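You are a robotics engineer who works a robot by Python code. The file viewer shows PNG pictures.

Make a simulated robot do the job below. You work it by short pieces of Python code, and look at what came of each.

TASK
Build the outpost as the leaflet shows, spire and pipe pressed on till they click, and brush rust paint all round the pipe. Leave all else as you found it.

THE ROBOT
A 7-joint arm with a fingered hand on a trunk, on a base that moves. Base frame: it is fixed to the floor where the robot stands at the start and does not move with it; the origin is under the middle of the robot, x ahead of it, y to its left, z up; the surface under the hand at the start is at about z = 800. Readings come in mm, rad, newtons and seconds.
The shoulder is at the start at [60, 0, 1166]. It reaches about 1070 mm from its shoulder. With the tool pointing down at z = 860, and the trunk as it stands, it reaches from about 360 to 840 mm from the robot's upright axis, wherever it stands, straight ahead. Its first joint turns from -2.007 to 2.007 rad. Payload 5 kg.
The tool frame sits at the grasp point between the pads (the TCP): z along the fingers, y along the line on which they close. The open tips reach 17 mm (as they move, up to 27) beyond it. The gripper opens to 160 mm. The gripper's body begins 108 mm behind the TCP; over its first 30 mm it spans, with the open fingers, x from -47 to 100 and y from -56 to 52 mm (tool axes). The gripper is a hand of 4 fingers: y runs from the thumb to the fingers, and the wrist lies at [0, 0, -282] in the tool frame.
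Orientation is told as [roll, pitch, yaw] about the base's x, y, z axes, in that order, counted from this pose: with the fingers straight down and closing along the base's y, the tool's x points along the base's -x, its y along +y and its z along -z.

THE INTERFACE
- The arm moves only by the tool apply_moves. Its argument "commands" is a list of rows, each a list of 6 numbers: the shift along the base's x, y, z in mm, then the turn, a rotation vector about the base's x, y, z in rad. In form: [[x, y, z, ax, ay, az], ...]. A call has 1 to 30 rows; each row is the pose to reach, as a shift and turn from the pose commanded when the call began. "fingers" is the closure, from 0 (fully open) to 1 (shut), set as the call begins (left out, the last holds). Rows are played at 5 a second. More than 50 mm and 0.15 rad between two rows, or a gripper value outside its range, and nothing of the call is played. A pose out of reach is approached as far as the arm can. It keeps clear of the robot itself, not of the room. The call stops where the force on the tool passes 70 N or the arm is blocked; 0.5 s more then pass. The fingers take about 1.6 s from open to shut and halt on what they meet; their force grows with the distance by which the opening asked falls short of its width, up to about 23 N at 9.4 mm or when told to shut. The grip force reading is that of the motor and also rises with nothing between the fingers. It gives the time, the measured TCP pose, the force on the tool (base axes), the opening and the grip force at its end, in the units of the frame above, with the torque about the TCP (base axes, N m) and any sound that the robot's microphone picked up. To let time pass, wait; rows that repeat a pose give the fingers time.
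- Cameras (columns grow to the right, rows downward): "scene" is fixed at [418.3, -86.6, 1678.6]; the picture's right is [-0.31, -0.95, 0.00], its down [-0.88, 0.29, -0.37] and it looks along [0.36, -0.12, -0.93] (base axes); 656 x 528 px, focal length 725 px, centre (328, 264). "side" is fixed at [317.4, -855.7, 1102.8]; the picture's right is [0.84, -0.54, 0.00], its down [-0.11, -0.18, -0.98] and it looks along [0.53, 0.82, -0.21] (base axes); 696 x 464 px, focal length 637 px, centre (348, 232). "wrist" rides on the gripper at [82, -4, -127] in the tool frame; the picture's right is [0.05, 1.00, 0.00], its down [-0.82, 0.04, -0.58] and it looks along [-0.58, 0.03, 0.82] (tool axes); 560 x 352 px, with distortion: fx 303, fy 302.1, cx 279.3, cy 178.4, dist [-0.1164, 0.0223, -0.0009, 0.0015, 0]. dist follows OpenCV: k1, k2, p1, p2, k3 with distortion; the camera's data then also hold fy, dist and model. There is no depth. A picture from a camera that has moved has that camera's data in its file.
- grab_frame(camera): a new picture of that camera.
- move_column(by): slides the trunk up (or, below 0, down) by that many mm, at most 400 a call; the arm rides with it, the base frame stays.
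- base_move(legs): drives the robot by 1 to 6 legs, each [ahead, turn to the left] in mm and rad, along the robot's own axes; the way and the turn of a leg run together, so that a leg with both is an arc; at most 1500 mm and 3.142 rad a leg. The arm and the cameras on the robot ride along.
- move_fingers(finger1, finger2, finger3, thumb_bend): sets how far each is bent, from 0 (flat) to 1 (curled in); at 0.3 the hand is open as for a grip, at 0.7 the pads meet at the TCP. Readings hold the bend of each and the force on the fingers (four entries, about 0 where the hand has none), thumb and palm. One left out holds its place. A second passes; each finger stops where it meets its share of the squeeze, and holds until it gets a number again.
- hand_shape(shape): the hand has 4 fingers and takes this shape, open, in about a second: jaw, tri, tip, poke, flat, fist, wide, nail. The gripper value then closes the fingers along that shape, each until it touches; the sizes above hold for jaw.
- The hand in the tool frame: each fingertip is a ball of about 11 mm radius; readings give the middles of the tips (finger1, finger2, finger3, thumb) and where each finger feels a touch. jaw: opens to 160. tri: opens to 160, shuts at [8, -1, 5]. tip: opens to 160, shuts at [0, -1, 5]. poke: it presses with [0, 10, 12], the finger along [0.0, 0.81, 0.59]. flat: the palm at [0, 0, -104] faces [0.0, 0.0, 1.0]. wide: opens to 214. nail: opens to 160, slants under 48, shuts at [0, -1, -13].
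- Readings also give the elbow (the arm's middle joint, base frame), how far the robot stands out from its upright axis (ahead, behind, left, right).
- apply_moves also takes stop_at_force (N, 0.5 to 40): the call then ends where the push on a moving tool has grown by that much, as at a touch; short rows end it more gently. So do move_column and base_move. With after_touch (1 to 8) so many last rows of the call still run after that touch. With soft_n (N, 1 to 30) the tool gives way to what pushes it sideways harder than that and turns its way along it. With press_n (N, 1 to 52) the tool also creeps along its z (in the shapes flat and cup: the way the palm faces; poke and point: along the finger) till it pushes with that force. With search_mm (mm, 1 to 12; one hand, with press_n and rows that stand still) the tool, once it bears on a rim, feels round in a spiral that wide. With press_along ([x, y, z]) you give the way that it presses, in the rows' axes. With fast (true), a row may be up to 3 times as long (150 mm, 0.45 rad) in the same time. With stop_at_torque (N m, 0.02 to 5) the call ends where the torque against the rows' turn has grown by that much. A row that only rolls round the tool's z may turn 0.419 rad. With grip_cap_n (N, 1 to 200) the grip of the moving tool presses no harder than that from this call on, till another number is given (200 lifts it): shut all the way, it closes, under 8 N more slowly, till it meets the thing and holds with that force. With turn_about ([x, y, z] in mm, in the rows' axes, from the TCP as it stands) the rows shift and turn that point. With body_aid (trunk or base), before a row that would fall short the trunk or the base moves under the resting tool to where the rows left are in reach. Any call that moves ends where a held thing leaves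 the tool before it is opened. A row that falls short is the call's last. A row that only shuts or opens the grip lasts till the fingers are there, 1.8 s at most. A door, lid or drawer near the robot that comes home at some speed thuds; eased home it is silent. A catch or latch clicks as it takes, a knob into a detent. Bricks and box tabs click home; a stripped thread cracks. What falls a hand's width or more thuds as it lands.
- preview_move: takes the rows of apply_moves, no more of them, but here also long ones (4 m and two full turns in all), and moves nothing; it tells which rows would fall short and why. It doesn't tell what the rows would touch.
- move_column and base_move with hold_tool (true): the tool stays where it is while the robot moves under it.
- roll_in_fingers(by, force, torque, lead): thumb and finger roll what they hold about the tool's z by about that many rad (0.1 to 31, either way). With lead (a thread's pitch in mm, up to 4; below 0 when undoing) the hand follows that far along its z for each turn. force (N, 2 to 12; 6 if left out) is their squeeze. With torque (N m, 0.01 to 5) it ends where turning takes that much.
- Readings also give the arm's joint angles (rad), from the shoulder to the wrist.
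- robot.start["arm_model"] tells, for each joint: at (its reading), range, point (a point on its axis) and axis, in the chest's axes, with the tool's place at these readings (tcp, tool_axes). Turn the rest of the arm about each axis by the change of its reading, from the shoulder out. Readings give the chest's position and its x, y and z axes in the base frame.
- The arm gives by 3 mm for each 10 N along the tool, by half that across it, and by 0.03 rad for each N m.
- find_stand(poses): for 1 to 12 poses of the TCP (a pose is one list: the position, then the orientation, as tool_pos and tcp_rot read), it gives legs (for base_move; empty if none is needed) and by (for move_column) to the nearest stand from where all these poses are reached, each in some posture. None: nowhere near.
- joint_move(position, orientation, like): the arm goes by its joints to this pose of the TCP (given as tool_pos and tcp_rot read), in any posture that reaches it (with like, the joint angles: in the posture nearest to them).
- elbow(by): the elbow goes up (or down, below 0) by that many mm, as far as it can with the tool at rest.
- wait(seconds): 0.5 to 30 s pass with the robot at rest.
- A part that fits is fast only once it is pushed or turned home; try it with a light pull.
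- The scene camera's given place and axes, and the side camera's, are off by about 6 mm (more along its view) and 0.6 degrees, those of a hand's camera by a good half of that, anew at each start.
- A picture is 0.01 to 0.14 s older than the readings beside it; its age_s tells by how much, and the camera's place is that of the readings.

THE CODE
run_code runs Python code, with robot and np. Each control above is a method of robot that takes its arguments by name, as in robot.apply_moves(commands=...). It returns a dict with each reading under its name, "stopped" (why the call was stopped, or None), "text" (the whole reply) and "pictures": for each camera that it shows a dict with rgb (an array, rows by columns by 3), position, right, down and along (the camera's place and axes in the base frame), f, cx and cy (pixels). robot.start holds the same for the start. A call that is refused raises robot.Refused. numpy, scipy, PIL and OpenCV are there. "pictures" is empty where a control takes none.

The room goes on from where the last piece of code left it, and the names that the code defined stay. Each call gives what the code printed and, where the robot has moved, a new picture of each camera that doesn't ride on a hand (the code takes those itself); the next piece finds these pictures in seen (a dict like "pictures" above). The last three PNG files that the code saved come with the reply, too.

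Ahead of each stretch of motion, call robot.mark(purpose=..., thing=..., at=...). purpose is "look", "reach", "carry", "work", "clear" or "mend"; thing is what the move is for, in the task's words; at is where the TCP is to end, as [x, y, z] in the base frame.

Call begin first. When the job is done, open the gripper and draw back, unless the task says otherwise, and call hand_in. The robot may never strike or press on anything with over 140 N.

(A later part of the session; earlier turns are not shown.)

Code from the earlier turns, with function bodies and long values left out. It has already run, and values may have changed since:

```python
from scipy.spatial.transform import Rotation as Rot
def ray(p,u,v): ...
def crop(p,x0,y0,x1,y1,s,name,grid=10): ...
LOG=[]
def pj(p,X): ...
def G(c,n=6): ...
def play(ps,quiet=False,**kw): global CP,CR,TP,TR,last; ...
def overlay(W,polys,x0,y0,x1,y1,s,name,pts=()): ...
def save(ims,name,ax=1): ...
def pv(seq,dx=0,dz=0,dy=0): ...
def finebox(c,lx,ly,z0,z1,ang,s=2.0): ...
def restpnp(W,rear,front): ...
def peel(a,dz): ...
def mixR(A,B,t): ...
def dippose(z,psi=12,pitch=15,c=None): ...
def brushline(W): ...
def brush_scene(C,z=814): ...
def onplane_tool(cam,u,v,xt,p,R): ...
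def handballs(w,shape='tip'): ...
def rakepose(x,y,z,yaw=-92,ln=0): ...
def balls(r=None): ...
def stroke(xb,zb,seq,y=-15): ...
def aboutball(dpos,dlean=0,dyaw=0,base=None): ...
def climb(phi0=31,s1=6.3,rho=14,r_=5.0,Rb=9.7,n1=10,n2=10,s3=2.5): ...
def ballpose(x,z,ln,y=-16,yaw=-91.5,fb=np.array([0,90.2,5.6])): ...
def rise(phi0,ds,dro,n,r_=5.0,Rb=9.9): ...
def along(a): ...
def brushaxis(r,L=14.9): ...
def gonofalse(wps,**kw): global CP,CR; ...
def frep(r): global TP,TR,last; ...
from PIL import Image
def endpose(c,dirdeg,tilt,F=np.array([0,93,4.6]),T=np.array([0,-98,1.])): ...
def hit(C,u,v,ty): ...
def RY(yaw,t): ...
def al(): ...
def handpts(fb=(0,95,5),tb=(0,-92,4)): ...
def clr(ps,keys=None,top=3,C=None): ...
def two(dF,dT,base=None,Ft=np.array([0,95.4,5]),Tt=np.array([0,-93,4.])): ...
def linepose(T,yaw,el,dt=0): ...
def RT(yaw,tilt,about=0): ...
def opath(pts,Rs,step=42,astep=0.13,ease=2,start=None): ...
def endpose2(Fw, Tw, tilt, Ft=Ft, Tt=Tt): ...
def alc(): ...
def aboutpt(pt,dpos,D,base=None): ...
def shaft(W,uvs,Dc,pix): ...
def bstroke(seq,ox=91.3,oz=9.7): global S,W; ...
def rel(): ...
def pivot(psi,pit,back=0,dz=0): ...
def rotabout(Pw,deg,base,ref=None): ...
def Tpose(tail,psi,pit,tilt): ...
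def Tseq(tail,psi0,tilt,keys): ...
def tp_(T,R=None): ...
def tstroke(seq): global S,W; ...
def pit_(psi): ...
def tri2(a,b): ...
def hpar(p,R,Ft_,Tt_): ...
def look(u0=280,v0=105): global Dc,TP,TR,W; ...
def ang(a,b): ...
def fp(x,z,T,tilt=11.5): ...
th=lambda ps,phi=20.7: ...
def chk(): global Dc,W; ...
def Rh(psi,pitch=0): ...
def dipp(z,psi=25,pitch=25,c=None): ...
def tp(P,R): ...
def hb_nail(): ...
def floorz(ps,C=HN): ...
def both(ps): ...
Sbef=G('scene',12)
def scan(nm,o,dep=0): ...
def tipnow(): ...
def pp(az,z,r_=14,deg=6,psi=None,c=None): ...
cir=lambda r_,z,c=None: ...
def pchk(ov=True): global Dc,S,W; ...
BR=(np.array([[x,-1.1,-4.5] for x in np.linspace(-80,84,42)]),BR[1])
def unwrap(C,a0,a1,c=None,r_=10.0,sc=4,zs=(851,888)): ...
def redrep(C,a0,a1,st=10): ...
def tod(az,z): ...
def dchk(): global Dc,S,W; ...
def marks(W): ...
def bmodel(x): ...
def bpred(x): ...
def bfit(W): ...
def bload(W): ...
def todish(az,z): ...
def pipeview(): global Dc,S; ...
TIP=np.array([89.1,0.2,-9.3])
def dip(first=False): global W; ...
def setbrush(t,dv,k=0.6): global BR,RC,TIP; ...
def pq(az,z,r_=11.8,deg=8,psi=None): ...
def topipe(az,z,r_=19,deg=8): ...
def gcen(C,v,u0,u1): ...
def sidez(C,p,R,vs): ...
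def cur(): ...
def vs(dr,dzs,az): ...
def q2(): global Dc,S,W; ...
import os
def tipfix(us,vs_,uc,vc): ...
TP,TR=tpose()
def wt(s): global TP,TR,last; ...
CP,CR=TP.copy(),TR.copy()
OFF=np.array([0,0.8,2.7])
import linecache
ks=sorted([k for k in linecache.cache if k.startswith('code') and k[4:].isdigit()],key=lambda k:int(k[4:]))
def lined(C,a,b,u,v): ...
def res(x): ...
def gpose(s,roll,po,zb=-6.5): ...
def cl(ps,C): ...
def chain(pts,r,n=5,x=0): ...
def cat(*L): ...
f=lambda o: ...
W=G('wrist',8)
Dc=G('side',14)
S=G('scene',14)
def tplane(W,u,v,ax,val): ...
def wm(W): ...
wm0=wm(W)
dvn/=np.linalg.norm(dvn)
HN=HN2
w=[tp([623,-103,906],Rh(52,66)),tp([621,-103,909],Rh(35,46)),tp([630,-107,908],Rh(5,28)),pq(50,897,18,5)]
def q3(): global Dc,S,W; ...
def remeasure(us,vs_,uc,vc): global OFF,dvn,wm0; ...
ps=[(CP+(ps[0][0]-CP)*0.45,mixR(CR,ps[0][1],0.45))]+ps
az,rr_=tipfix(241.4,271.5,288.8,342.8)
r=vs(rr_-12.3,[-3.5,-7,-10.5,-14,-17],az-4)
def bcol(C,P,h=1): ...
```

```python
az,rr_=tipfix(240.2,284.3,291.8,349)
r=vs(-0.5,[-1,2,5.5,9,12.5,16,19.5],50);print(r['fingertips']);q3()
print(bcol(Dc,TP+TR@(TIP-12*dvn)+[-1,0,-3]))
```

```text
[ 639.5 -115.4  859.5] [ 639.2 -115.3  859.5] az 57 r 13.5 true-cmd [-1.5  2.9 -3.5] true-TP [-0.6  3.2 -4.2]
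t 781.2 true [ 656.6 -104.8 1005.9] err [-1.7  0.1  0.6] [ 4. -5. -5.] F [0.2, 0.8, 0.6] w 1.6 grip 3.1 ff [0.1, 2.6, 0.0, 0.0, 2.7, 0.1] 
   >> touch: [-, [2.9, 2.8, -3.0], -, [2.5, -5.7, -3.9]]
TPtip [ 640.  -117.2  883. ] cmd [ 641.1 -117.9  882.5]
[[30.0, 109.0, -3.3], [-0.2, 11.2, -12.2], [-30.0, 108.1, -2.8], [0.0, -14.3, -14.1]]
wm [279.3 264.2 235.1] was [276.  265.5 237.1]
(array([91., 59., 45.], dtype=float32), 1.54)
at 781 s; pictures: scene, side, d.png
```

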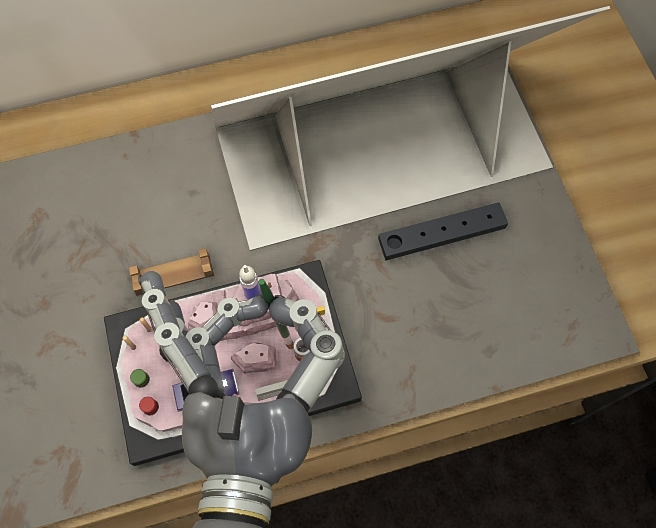

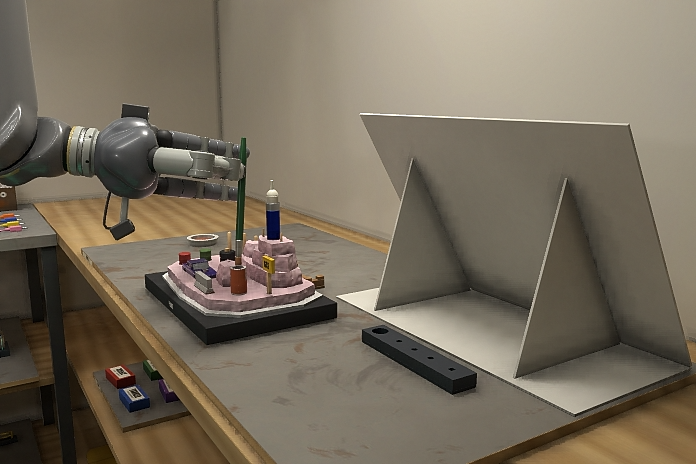

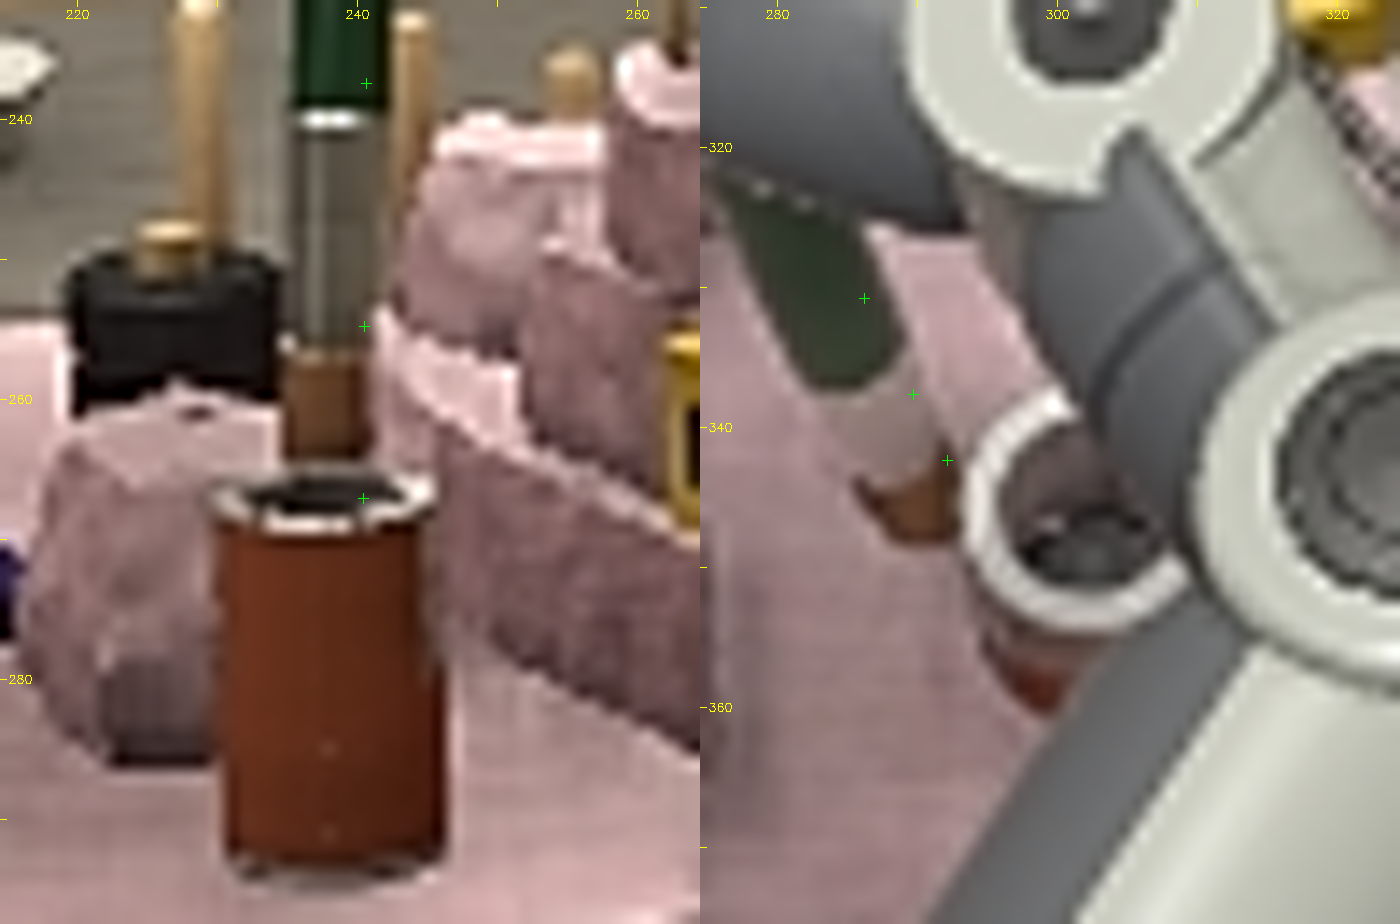

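```python
az,rr_=tipfix(237.7,269,290.6,346)
c=Dc['rgb'][258:264,236:240].reshape(-1,3).astype('f4').mean(0);print(c,c[0]/c[1])
S=G('scene',40)
save([crop(S,284,338,310,366,26,'a.png'),crop(Sbef,284,338,310,366,26,'b.png')],'s.png');os.remove('a.png');os.remove('b.png')
redrep(S,90,160)
```

```text
[ 637.3 -114.4  880.2] [ 637.3 -114.4  880.2] az 66 r 13.4 true-cmd [-3.8  3.5 -2.3] true-TP [-2.7  2.8 -2.8]
[91.3 59.7 38.2] 1.5307263
az  [90, 100, 110, 120, 130, 140, 150, 160]
up  [1.19, 1.21, 1.23, 1.24, 1.34, 1.37, 1.34, 1.22]
low [1.23, 1.34, 1.37, 1.57, 1.97, 1.75, 1.18, 1.04]
at 781 s; pictures: s.png
```

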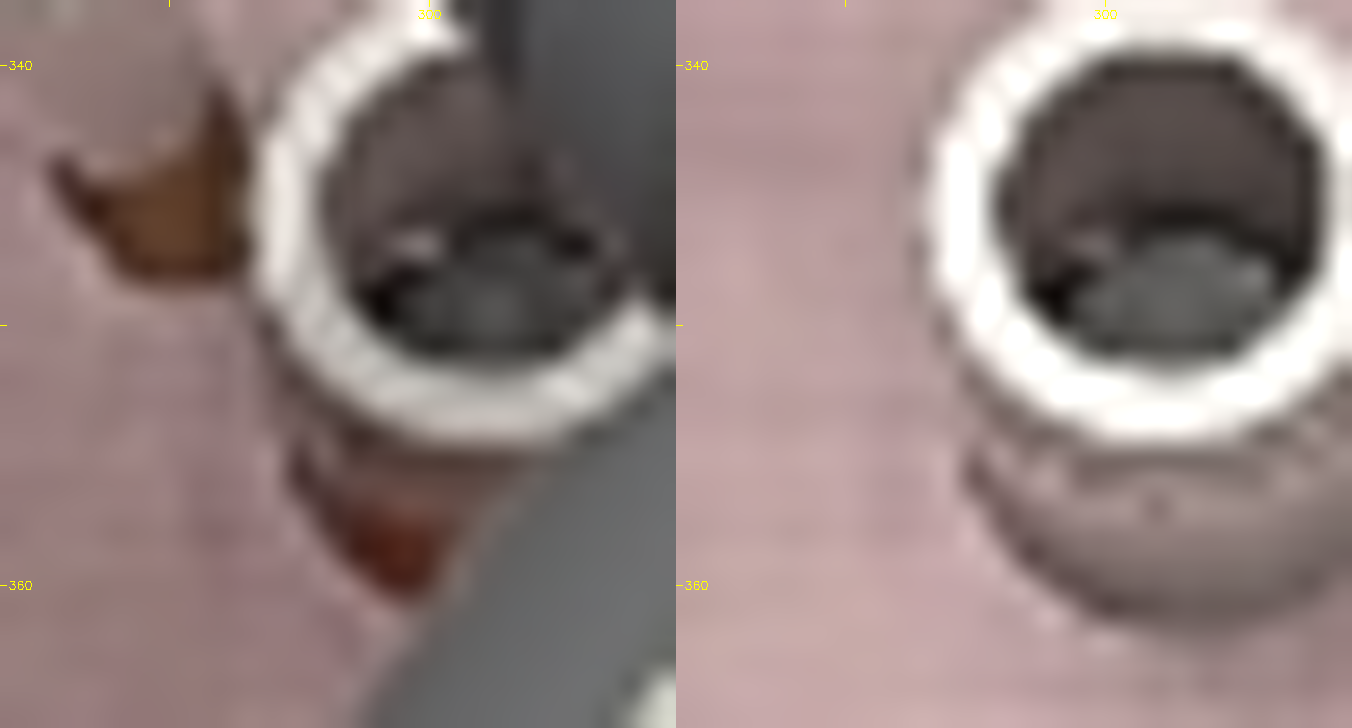

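```python
Tn=np.array([637.3,-114.4,880.2]);C0=np.array([631.95,-126.7])
def onp(az,r_,z): return np.array([*(C0+r_*np.array([np.cos(np.radians(az)),np.sin(np.radians(az))])),z])
p0=CP.copy();r=play([(p0+onp(a,r_,z)-Tn,CR) for a,r_,z in ((63,15.2,880),(54,16.2,879.5),(44,16,879),(37,15.5,878.5),(37,15.5,878.5))]);q3()
```

```text
t 782.3 true [ 663.9 -108.2 1003.9] err [-1.5 -0.2  0.4] [ 2. -7. -5.] F [1.0, -0.1, -0.3] w 1.6 grip 3.0 ff [0.1, 2.6, 0.0, 0.1, 2.6, 0.0] 
   >> touch: [-, [3.1, 3.5, -2.9], -, [1.7, -6.0, -3.2]]
wm [278.7 264.3 235.3] was [276.  265.5 237.1]
at 782 s; pictures: scene, side, d.png
```

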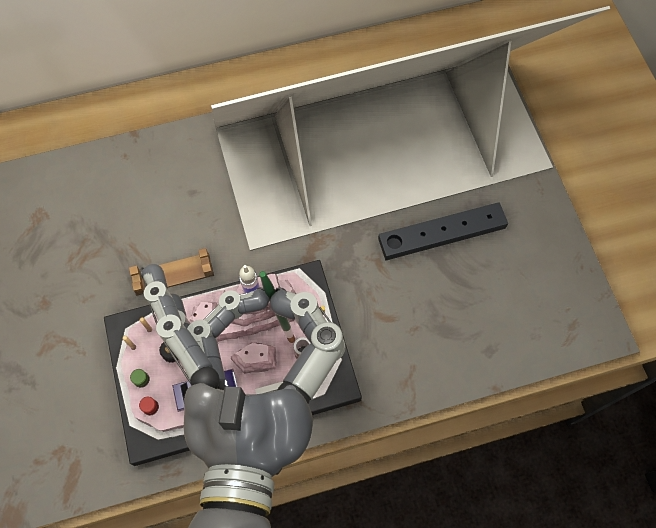

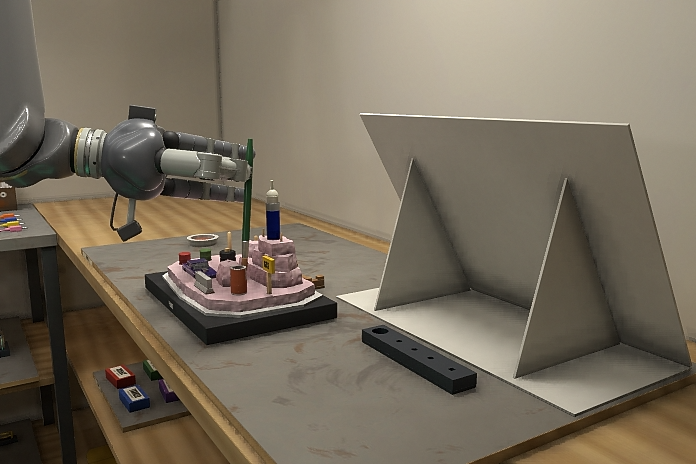

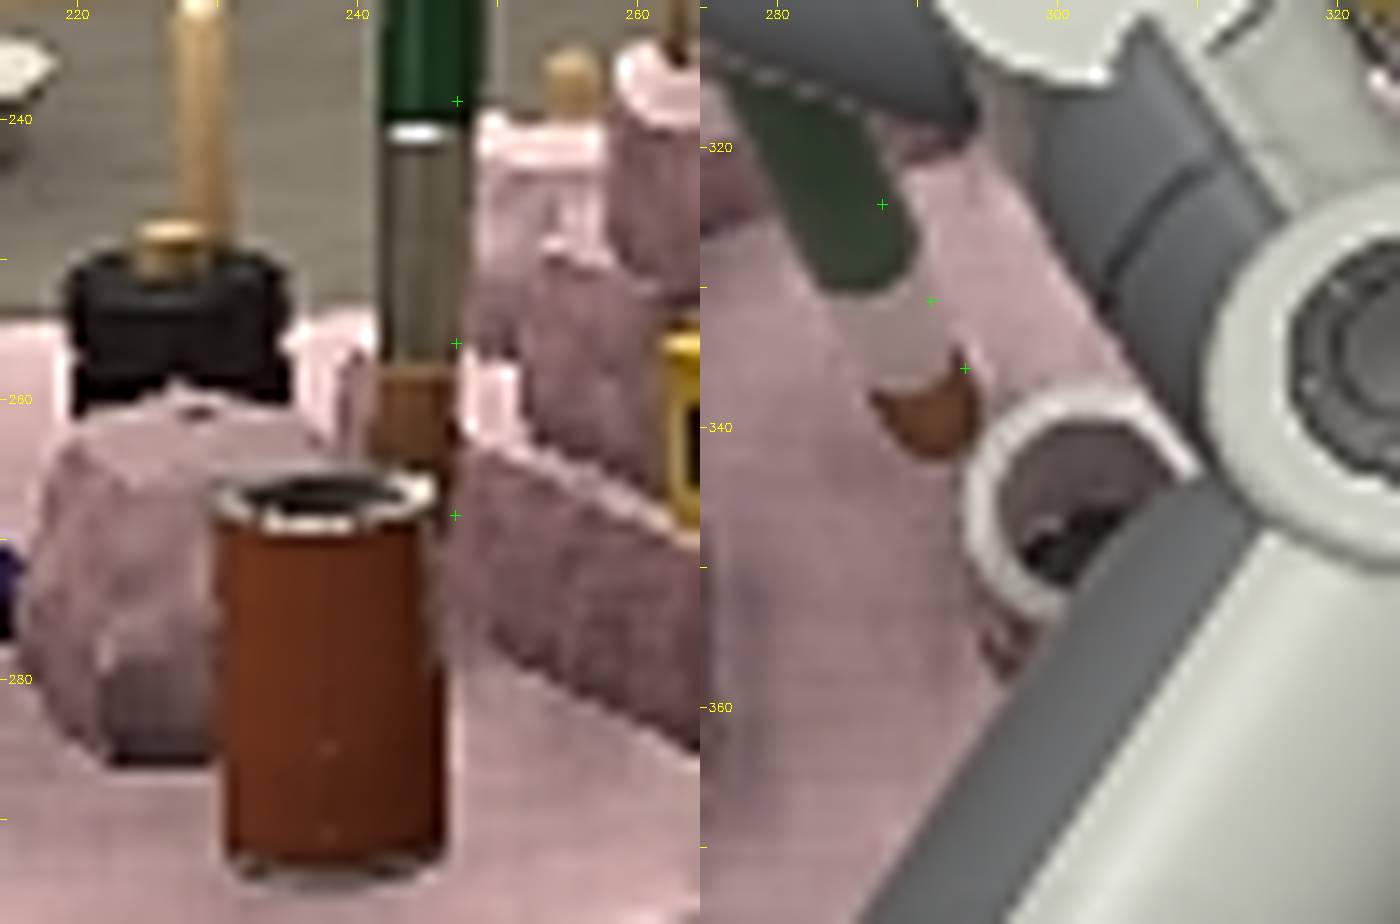

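```python
az,rr_=tipfix(243.8,270,291.5,339.8)
def bside(u,v0,v1):
    c=Dc['rgb'][v0:v1,int(round(u))-1:int(round(u))+2].reshape(-1,3).astype('f4').mean(0);print('bristles',c.round(0),round(float(c[0]/c[1]),3))
bside(243.8,259,264)
def stroke(dr,dzs,az,creep=0.05):
    u=-np.array([np.cos(np.radians(az)),np.sin(np.radians(az)),0]);p0=CP.copy()
    ps=[(p0+u*dr*0.55,CR),(p0+u*dr,CR)] if abs(dr)>0.8 else []
    L=np.cumsum(np.abs(np.diff([0]+list(dzs))))
    ps+=[(p0+u*(dr+creep*l)+[0,0,z],CR) for z,l in zip(dzs,L)];r=play(ps+[ps[-1]]);print('TPtip',tipnow(),'cmd',(CP+CR@TIP).round(1),r['fingertips'][1::2]);return r
r=stroke(rr_-13.0,[-4,-8,-12,-16,-19.5,-20.5,-17,-13,-9,-5,-1.5,0.5],az-3,0.04);q3()
```

```text
[ 644.4 -117.4  878.5] [ 644.3 -117.4  878.5] az 37 r 15.5 true-cmd [-3.8  3.5 -2.3] true-TP [-3.1  3.4 -2.6]
bristles [94. 60. 37.] 1.549
t 785.5 true [ 659.3 -108.1 1004. ] err [-2.7  2.2 -0. ] [ 3. -7. -5.] F [0.3, 0.3, -0.7] w 1.6 grip 3.4 ff [0.1, 2.7, 0.0, 0.0, 3.0, 0.0] 
   >> touch: [-, [5.4, 3.5, -2.2], -, [2.2, -5.1, -5.2]]
TPtip [ 642.8 -120.6  881.1] cmd [ 644.7 -123.2  881.3] [[-0.2, 11.2, -12.2], [0.0, -14.3, -14.1]]
wm [280.5 263.9 236.1] was [276.  265.5 237.1]
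at 786 s; pictures: scene, side, d.png
```

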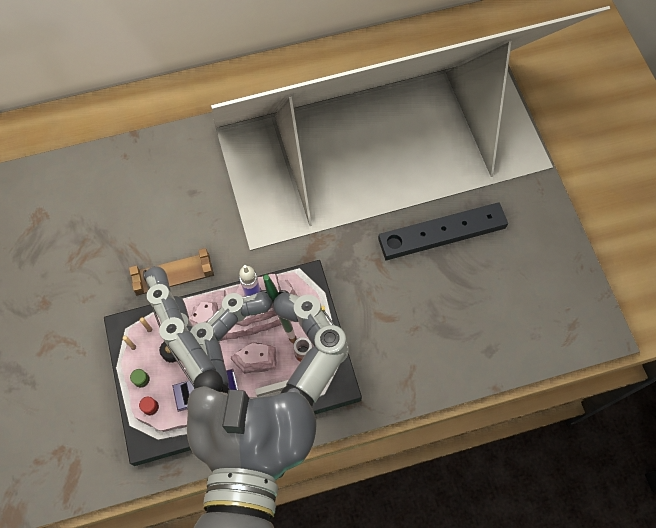

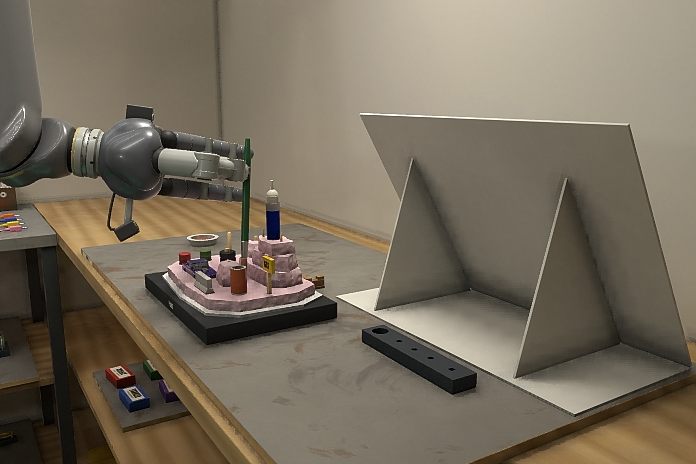

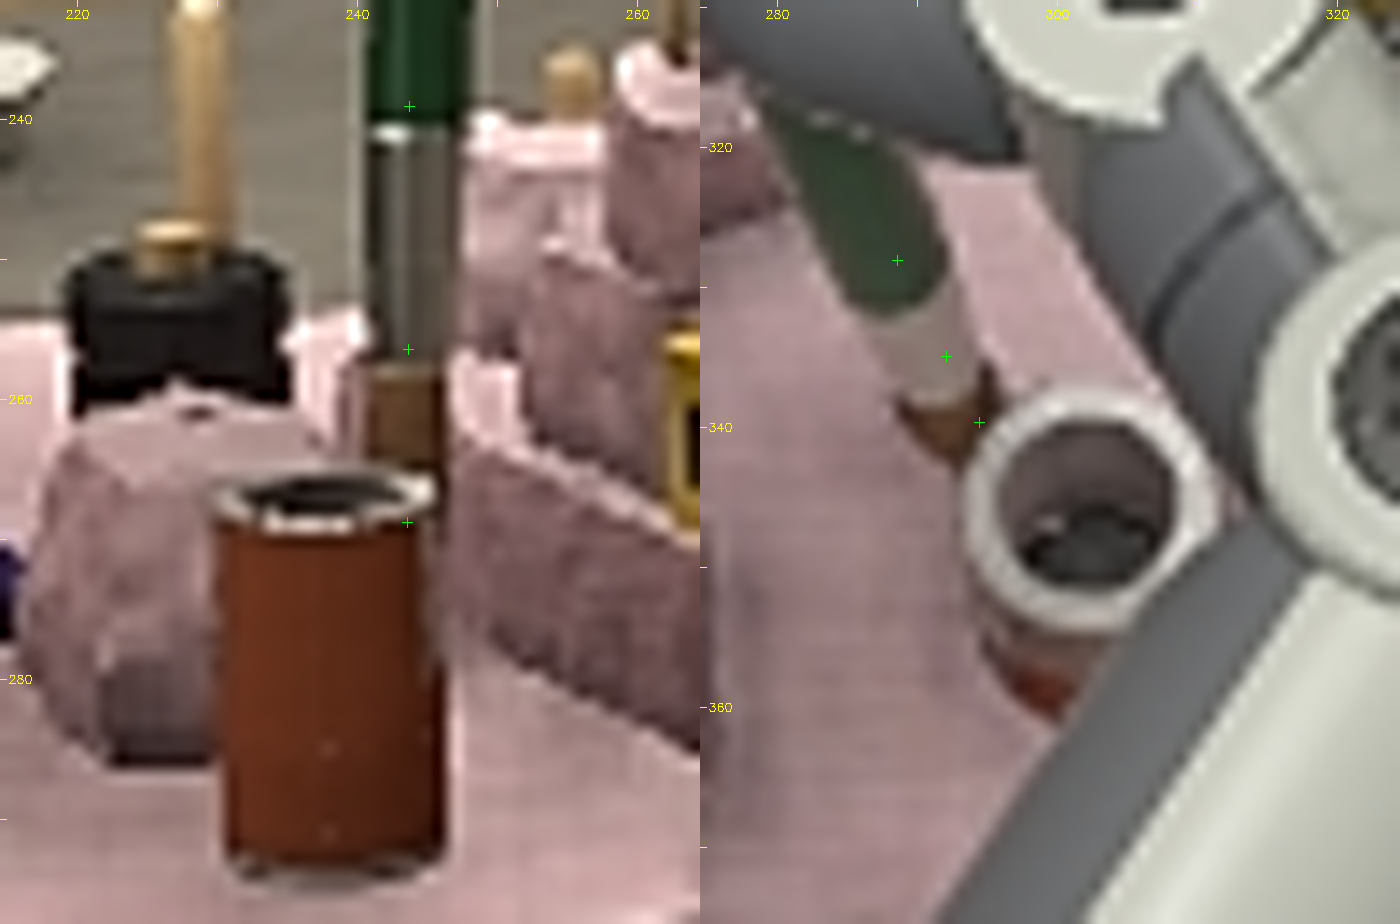

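```python
az,rr_=tipfix(243.2,270,293.3,341.3);bside(243.2,259,264)
print(len(LOG))
import itertools
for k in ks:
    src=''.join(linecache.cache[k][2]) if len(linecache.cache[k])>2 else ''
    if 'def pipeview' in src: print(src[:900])
```

```text
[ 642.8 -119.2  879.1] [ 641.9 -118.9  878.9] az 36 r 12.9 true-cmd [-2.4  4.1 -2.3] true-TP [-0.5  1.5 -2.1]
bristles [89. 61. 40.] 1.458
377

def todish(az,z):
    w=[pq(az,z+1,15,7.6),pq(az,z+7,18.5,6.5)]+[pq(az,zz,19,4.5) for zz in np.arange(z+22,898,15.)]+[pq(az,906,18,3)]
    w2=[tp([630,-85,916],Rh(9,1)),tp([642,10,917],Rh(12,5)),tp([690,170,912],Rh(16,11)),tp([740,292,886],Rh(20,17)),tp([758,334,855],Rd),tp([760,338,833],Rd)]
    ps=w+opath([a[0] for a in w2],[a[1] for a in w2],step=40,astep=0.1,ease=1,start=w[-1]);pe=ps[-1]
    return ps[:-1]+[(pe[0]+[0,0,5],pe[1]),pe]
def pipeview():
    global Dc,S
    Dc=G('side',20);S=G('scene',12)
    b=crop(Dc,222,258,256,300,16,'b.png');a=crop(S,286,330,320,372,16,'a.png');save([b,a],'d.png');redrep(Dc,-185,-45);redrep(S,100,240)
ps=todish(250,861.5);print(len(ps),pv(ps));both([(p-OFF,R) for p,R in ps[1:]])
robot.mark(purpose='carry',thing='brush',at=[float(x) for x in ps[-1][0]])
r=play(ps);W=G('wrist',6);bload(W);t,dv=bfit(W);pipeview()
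at 786 s; pictures: none, as the robot has not moved
```

```python
T=remeasure(243.2,270,293.3,341.3)
ps=[pq(a,z,r_,d,psi) for a,z,r_,d,psi in ((38,879,14.5,7.3,-22),(46,879,16.5,7.6,-21),(58,879,17,8,-19),(71,879,17,8,-17),(82,879,16.5,8,-15),(90,878.5,16,8,-13.5),(93,878,15.7,8,-13))]
print([(round(float(np.linalg.norm(a[0]-b[0])),1),round(Rot.from_matrix(a[1]@b[1].T).magnitude(),3)) for a,b in zip([(CP,CR)]+ps,ps)],f(cl(ps,HN))[:2],f(cl(ps,BR)))
robot.mark(purpose='work',thing='pipe',at=[float(x) for x in ps[-1][0]])
PSI=-13;r=play(ps+[ps[-1]]);q3()
```

```text
[ 642.8 -119.2  879.1] [ 641.9 -118.9  878.9] az 36 r 12.9 tip in tool [124.4   0.4   7.1] tilt [1.3 5.5]
OFF [ 1.9 -2.6  2.2]
[(1.2, 0.012), (5.2, 0.025), (7.3, 0.044), (7.9, 0.045), (6.6, 0.042), (4.8, 0.032), (1.8, 0.011)] [('tower', 32.5), ('skL', 48.0)] [('pipe', 0.0), ('sign', 18.8), ('rockL', 19.6), ('slab1', 26.1)]
t 787.6 true [ 636.3  -93.8 1003.8] err [-1.1  1.2  0.5] [ 3.  2. -5.] F [0.3, -0.7, -1.1] w 1.6 grip 3.0 ff [0.0, 2.6, 0.1, 0.0, 2.7, 0.0] 
   >> touch: [-, [3.1, 2.0, -3.5], -, [2.3, -6.5, -5.1]]
wm [278.9 264.2 234.9] was [280.5 263.9 236.1]
at 788 s; pictures: scene, side, d.png
```

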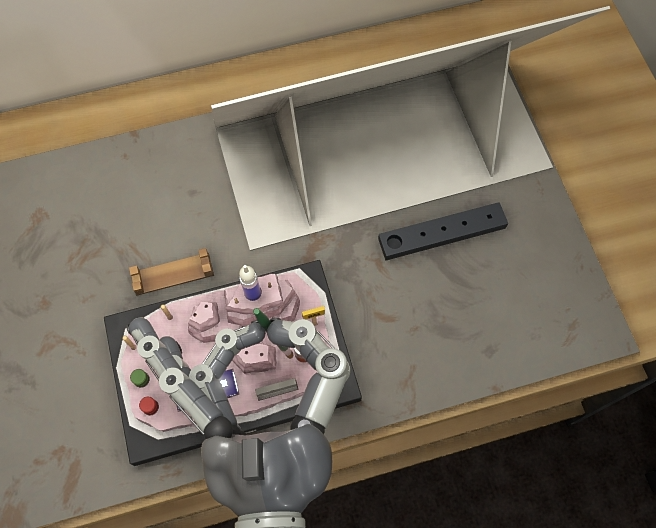

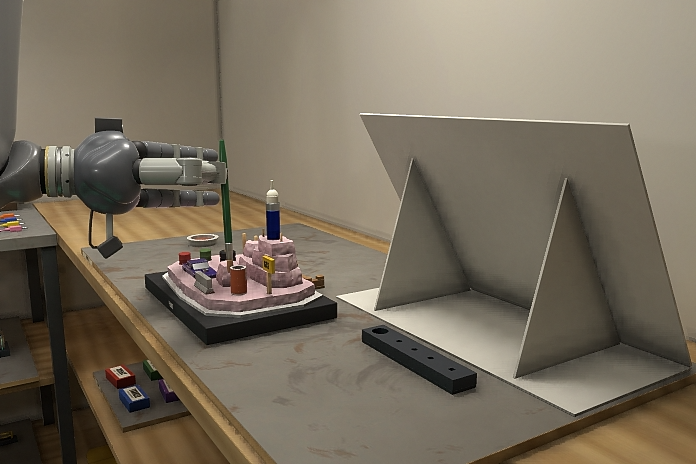

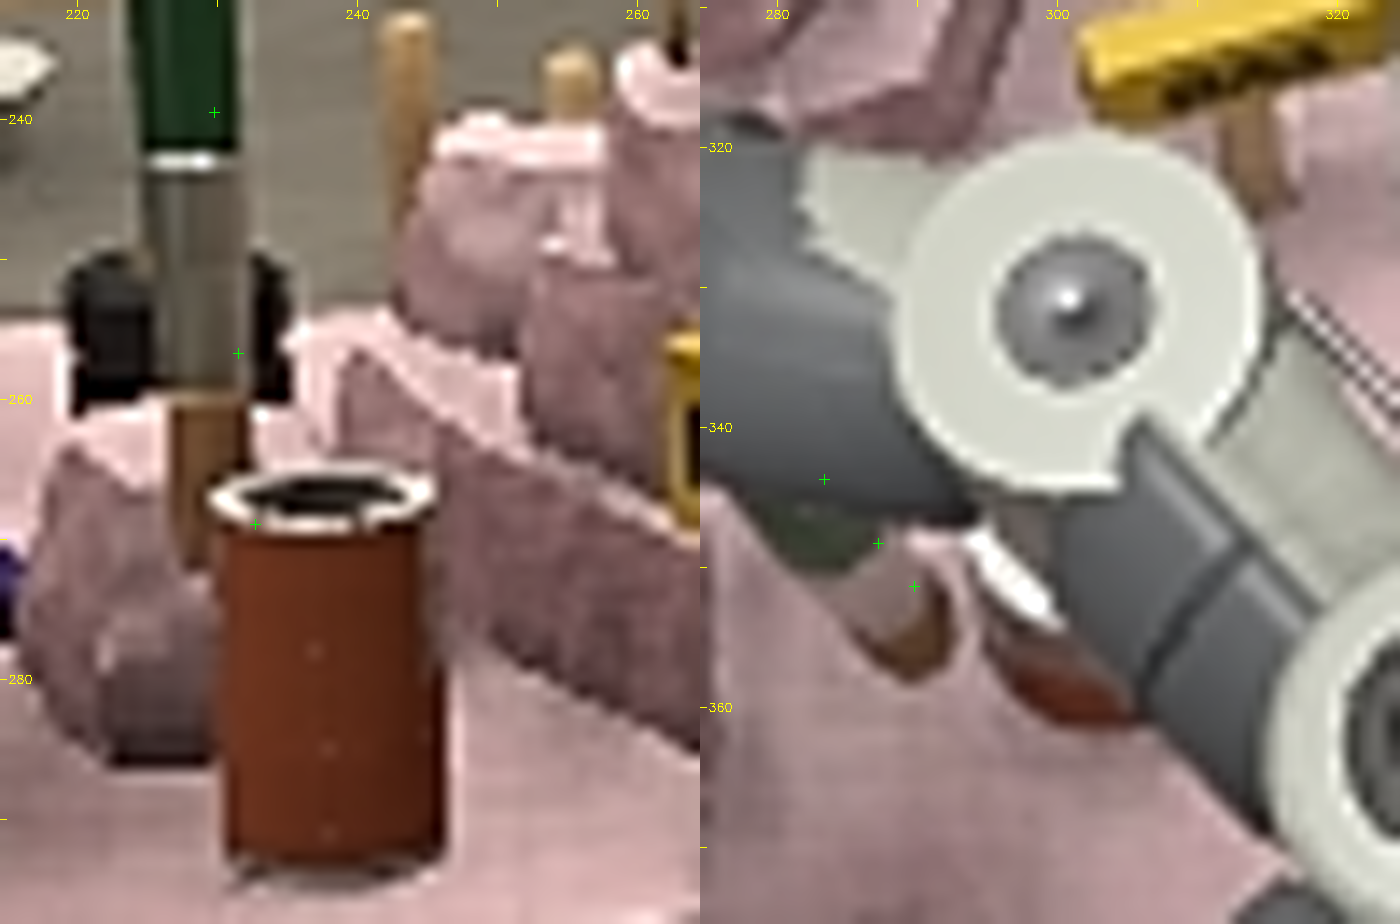

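```python
az,rr_=tipfix(229.8,272,289.8,355.5);bside(229.3,261,264)
r=stroke(rr_-13.0,[-3,-6.5,-10.5,-14.5,-17.5,-18.5,-15,-11,-7,-3,0.5,2.5],az+10,0.04);q3()
```

```text
[ 627.9 -110.5  876.8] [ 628.  -110.5  876.8] az 104 r 16.7 true-cmd [-5.1  2.9 -3.4] true-TP [-3.5  1.3 -3.8]
bristles [101.  68.  43.] 1.479
t 790.7 true [ 638.9  -99.6 1007.9] err [-0.6  0.2  2. ] [ 3.  1. -5.] F [0.5, 0.4, -0.6] w 1.6 grip 3.4 ff [0.1, 2.7, 0.0, 0.1, 3.4, 0.0] 
   >> touch: [-, [2.8, 1.7, -3.7], -, [-4.0, -6.1, -3.8]]
TPtip [ 634.3 -117.5  884.6] cmd [ 635.1 -118.2  882.7] [[-0.2, 11.2, -12.2], [0.0, -14.3, -14.1]]
wm [280.  264.  233.3] was [280.5 263.9 236.1]
at 791 s; pictures: scene, side, d.png
```

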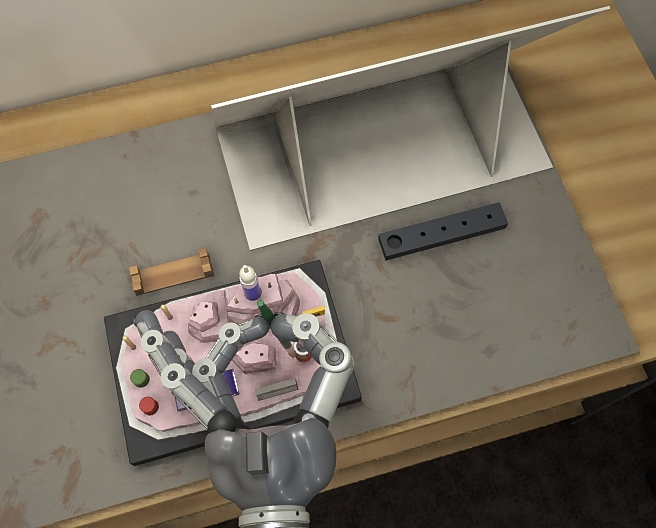

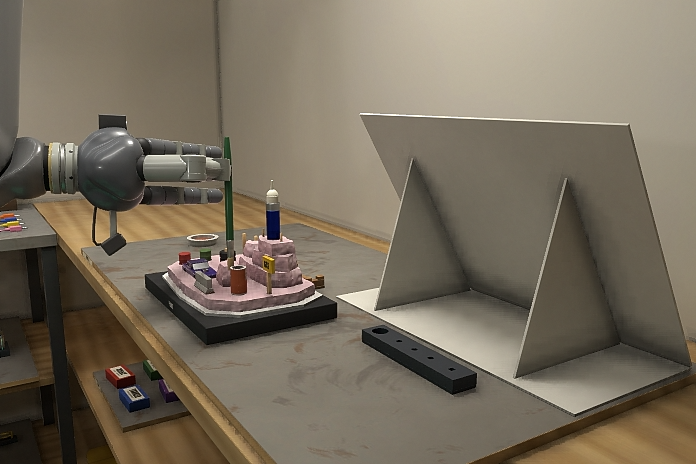

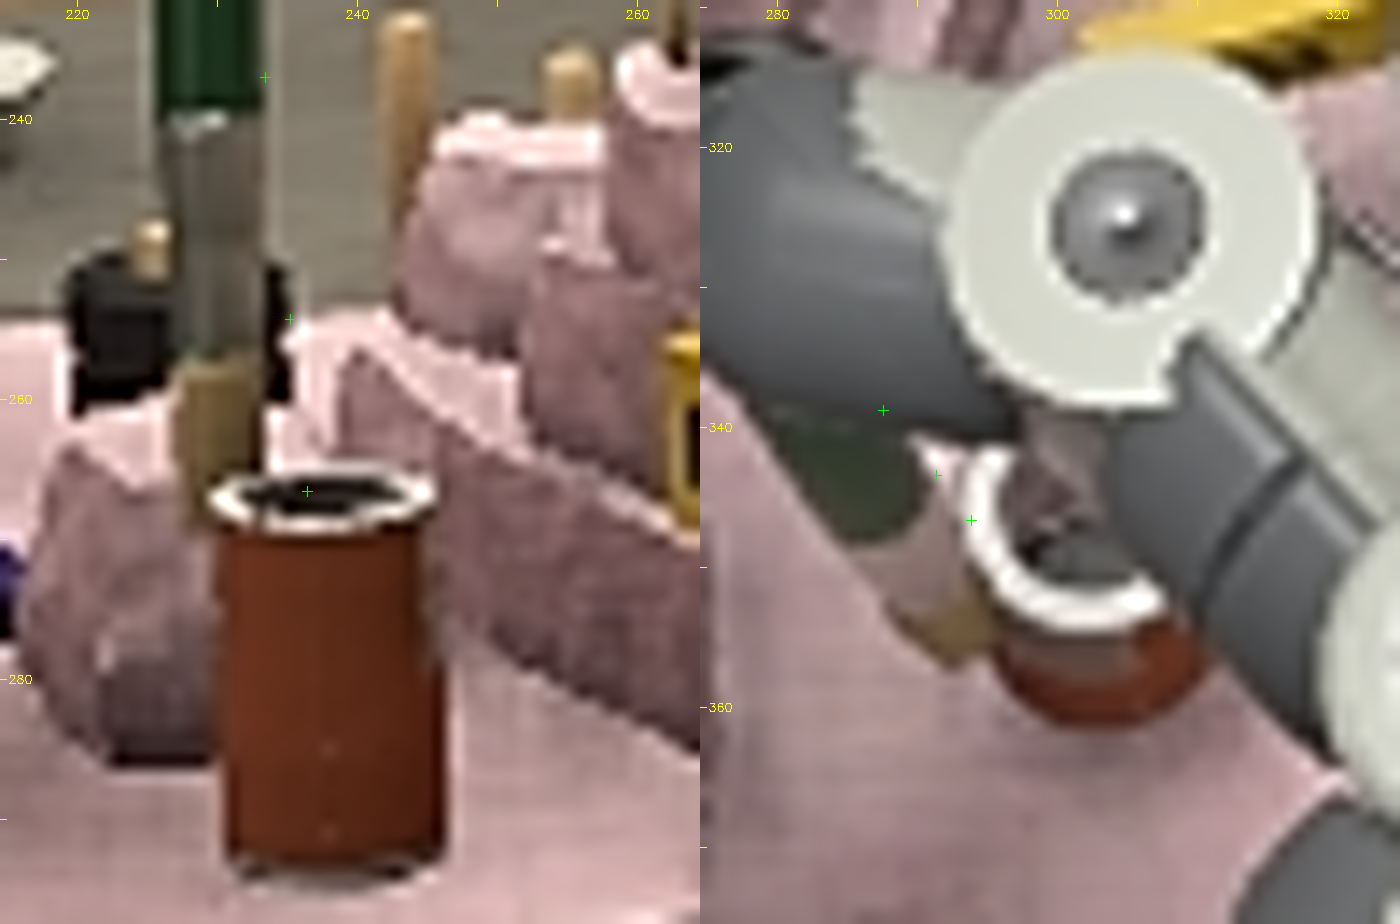

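```python
T=remeasure(230.8,269.3,293,354.5)
Rd=Rh(20,3)@RC
def tq(P,R): return np.array(P,float)-R@TIP+OFF,R
def todish2(az,z):
    w=[pq(az,z+2,14.8,7.5),pq(az,z+8,17,6.5),pq(az,z+17,19,5)]
    w2=[tq([632,-80,912],Rh(PSI*0.7+3,1)@RC),tq([645,10,915],Rh(8,2)@RC),tq([690,170,908],Rh(15,3)@RC),tq([740,292,880],Rh(19,3)@RC),tq([758,334,850],Rd),tq([760,338,830],Rd)]
    ps=w+opath([a[0] for a in w2],[a[1] for a in w2],step=36,astep=0.08,ease=2,start=w[-1]);pe=ps[-1]
    return ps+[pe]
ps=todish2(107,880);print(len(ps),pv(ps),f(cl(ps,HN)),f(cl([(p-OFF,R) for p,R in ps[1:]],BR)),floorz(ps,HN))
robot.mark(purpose='carry',thing='brush',at=[float(x) for x in ps[-1][0]])
r=play(ps);print(r['fingertips'],tipnow());W=G('wrist',6);print(wm(W),wm0)
Dc=G('side',20);S=G('scene',30)
overlay(Dc,[],170,190,240,255,12,'e.png',pts=[TP+TR@TIP])
b=crop(Dc,222,258,256,300,16,'b.png');a=crop(S,286,330,320,372,16,'a.png');save([b,a],'d.png');redrep(S,80,200);os.remove('a.png');os.remove('b.png')
```

```text
[ 627.7 -114.4  881.3] [ 626.9 -114.1  881.1] az 110 r 13.3 tip in tool [126.1   2.2  -0.4] tilt [2.1 2.1]
OFF [ 0.8 -0.7  0. ]
22 every row is in reach [('slab3', 65.5), ('rockS', 68.4), ('tower', 69.5), ('skL', 71.9)] [('pipe', 5.9), ('rockL', 22.9), ('barrier', 26.2), ('dish', 28.4)] 39.5
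t 795.6 true [768.8 344.8 956.5] err [-2.1  1.3  1. ] [ 8.  5. -3.] F [0.3, -0.3, -0.6] w 0.1 grip 3.5 ff [0.1, 3.4, 0.0, 0.1, 4.3, 0.1] 
   >> touch: [-, [-0.1, 2.1, -3.2], -, [0.0, -7.0, -4.0]]
[[29.8, 105.1, -0.7], [0.4, 8.7, -10.9], [-30.4, 105.3, -1.0], [0.0, -14.3, -14.1]] [758.  339.7 831. ]
[278.6 263.6 233.9] [280.  264.  233.3]
az  [80, 90, 100, 110, 120, 130, 140, 150, 160, 170, 180, 190, 200]
up  [1.1, 1.17, 1.2, 1.3, 1.35, 1.34, 1.35, 1.35, 1.34, 1.34, 1.38, 1.82, 1.89]
low [1.21, 1.22, 1.4, 1.52, 1.67, 1.93, 1.97, 1.97, 1.96, 1.97, 1.86, 1.94, 2.01]
at 796 s; pictures: scene, side, e.png, d.png
```

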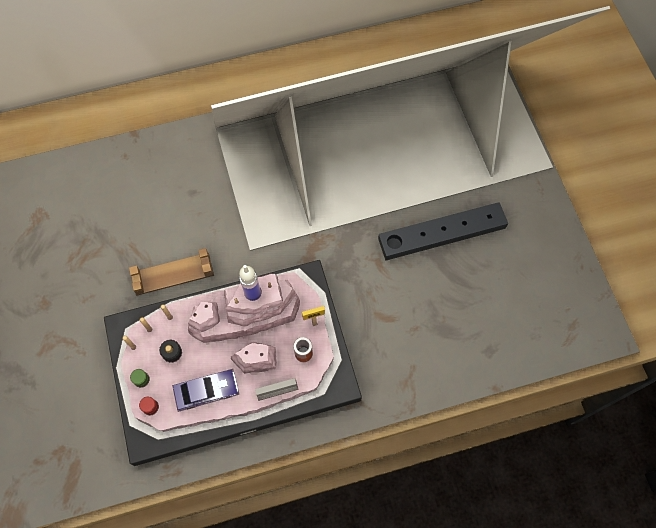

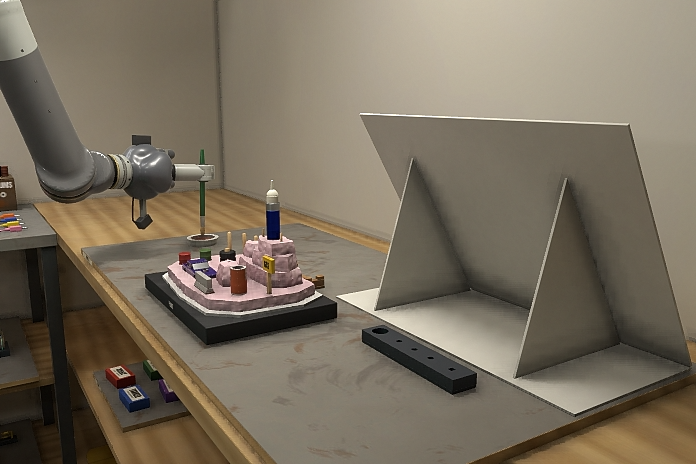

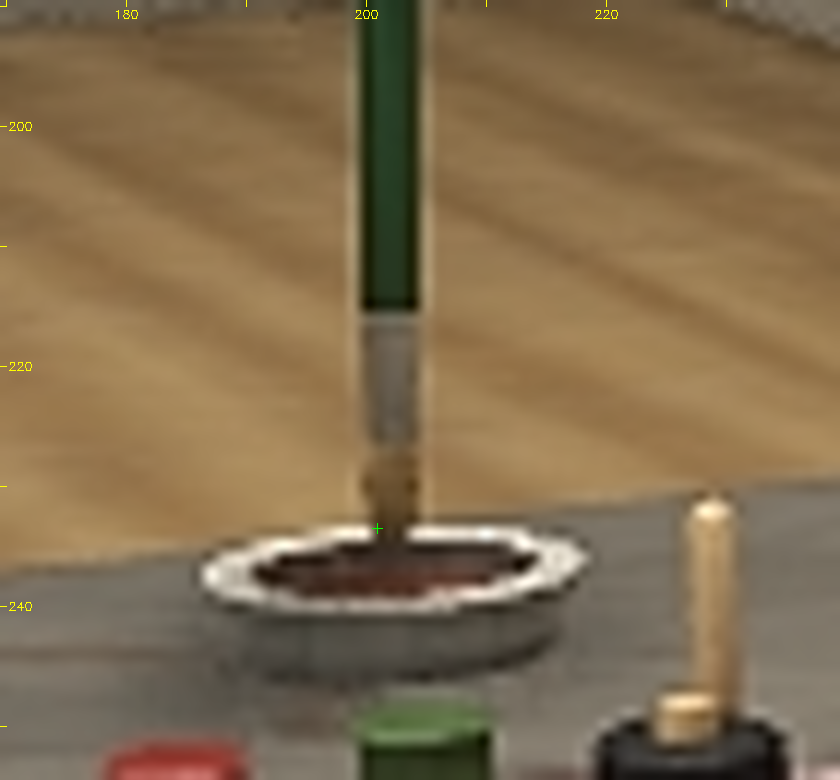

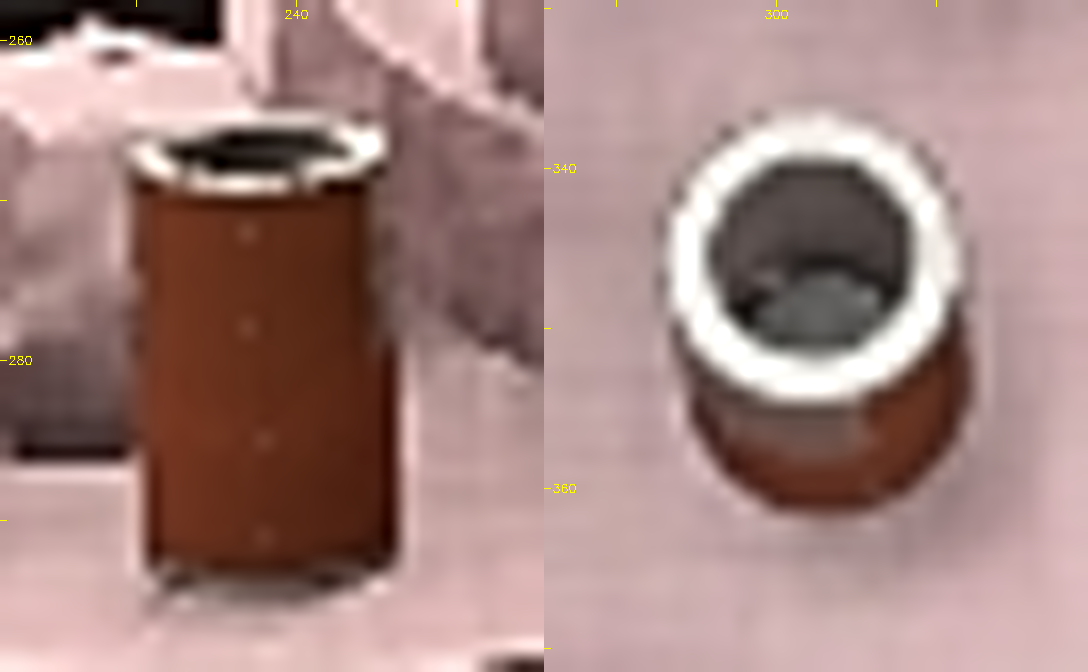

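```python
robot.mark(purpose='work',thing='rust paint',at=[float(x) for x in CP-[0,0,7]])
p0=CP.copy();r=play([(p0-[0,0,z],CR) for z in (2,3.8,5.2,6.2,7.0,7.7,8.3)],stop_at_force=1.3);print(tipnow(),r['fingertips'])
W=G('wrist',6);print(wm(W));Dc=G('side',20);overlay(Dc,[],170,190,240,255,12,'e.png',pts=[TP+TR@TIP]);bside(202.3,231,235)
```

```text
t 797.6 true [769.7 344.1 948.1] err [-1.3  0.7  0. ] [ 7.  5. -2.] F [0.4, 0.1, 1.5] w 0.2 grip 3.0 ff [0.0, 3.3, 0.0, 0.1, 3.8, 0.0] STOP stopped in row 7: the force on the tool changed by as much as was aske
   >> touch: [-, [-1.6, 2.2, -2.4], -, [0.1, -5.7, -4.6]]
[758.9 338.9 822.6] [[30.0, 108.4, -2.8], [0.4, 8.7, -10.9], [-30.0, 109.2, -3.2], [0.0, -14.3, -14.1]]
[278.4 263.6 233.9]
bristles [79. 51. 31.] 1.558
at 798 s; pictures: scene, side, e.png
```

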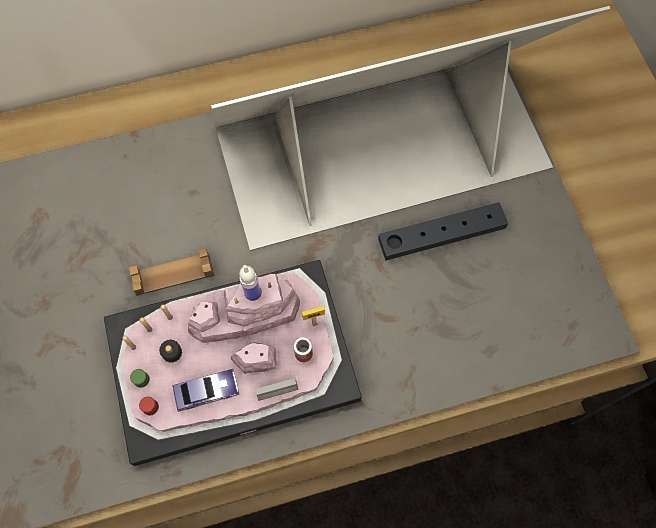

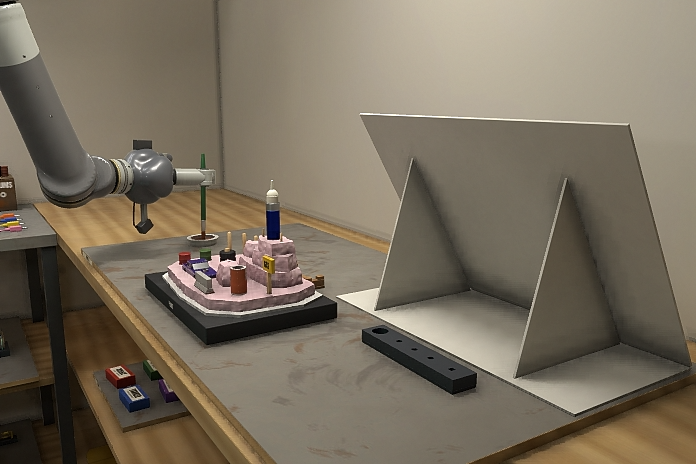

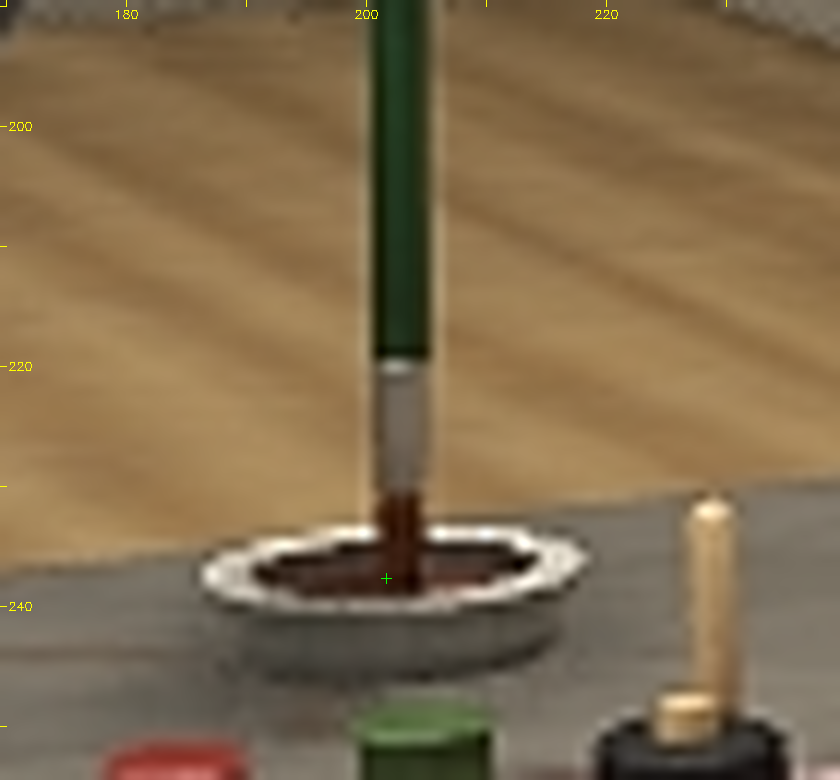

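```python
setbrush([125,1.0,-0.4],(np.array([125,1.0,-0.4])-[0,-2.5,-4])/125.1,1.0);dvn=(TIP-[0,-2.5,-4])/np.linalg.norm(TIP-[0,-2.5,-4]);OFF=np.array([0.8,-0.5,1.0])
PSI=8
w2=[tq([757,336,850],Rd),tq([737,285,885],Rh(19,3)@RC),tq([680,130,908],Rh(15,2)@RC),tq([640,-10,912],Rh(11,1)@RC),pq(92,903,19,4)]
ps=[(CP+[0,0,4],CR)];ps+=opath([a[0] for a in w2],[a[1] for a in w2],step=36,astep=0.08,ease=2,start=ps[0])+[pq(92,z,r_,d) for z,r_,d in ((896,19,5),(888,18.5,6.5),(882,18,7.6),(879.5,17.5,8))]
print(len(ps),pv(ps),f(cl(ps,HN)),f(cl([(p-OFF,R) for p,R in ps[1:]],BR)))
robot.mark(purpose='carry',thing='brush',at=[float(x) for x in ps[-1][0]])
r=play(ps+[ps[-1]]);print(r['fingertips']);q3()
```

```text
21 every row is in reach [('tower', 65.4), ('car', 76.3), ('foam', 76.6), ('barrier', 77.9)] [('pipe', 4.0), ('rockL', 17.2), ('barrier', 25.0), ('foam', 27.0)]
t 802.0 true [ 633.6  -88.3 1006. ] err [-1.4  0.8  2.2] [ 6. -1. -2.] F [-0.7, 0.0, 0.0] w 0.3 grip 2.9 ff [0.0, 3.4, 0.0, 0.0, 4.3, 0.0] 
   >> touch: [-, [0.6, 1.5, -3.3], -, [0.2, -6.5, -3.9]]
[[30.0, 108.4, -2.8], [0.4, 8.7, -10.9], [-30.1, 108.2, -3.0], [0.0, -14.3, -14.1]]
wm [277.4 264.1 232.8] was [280.  264.  233.3]
at 802 s; pictures: scene, side, d.png
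```

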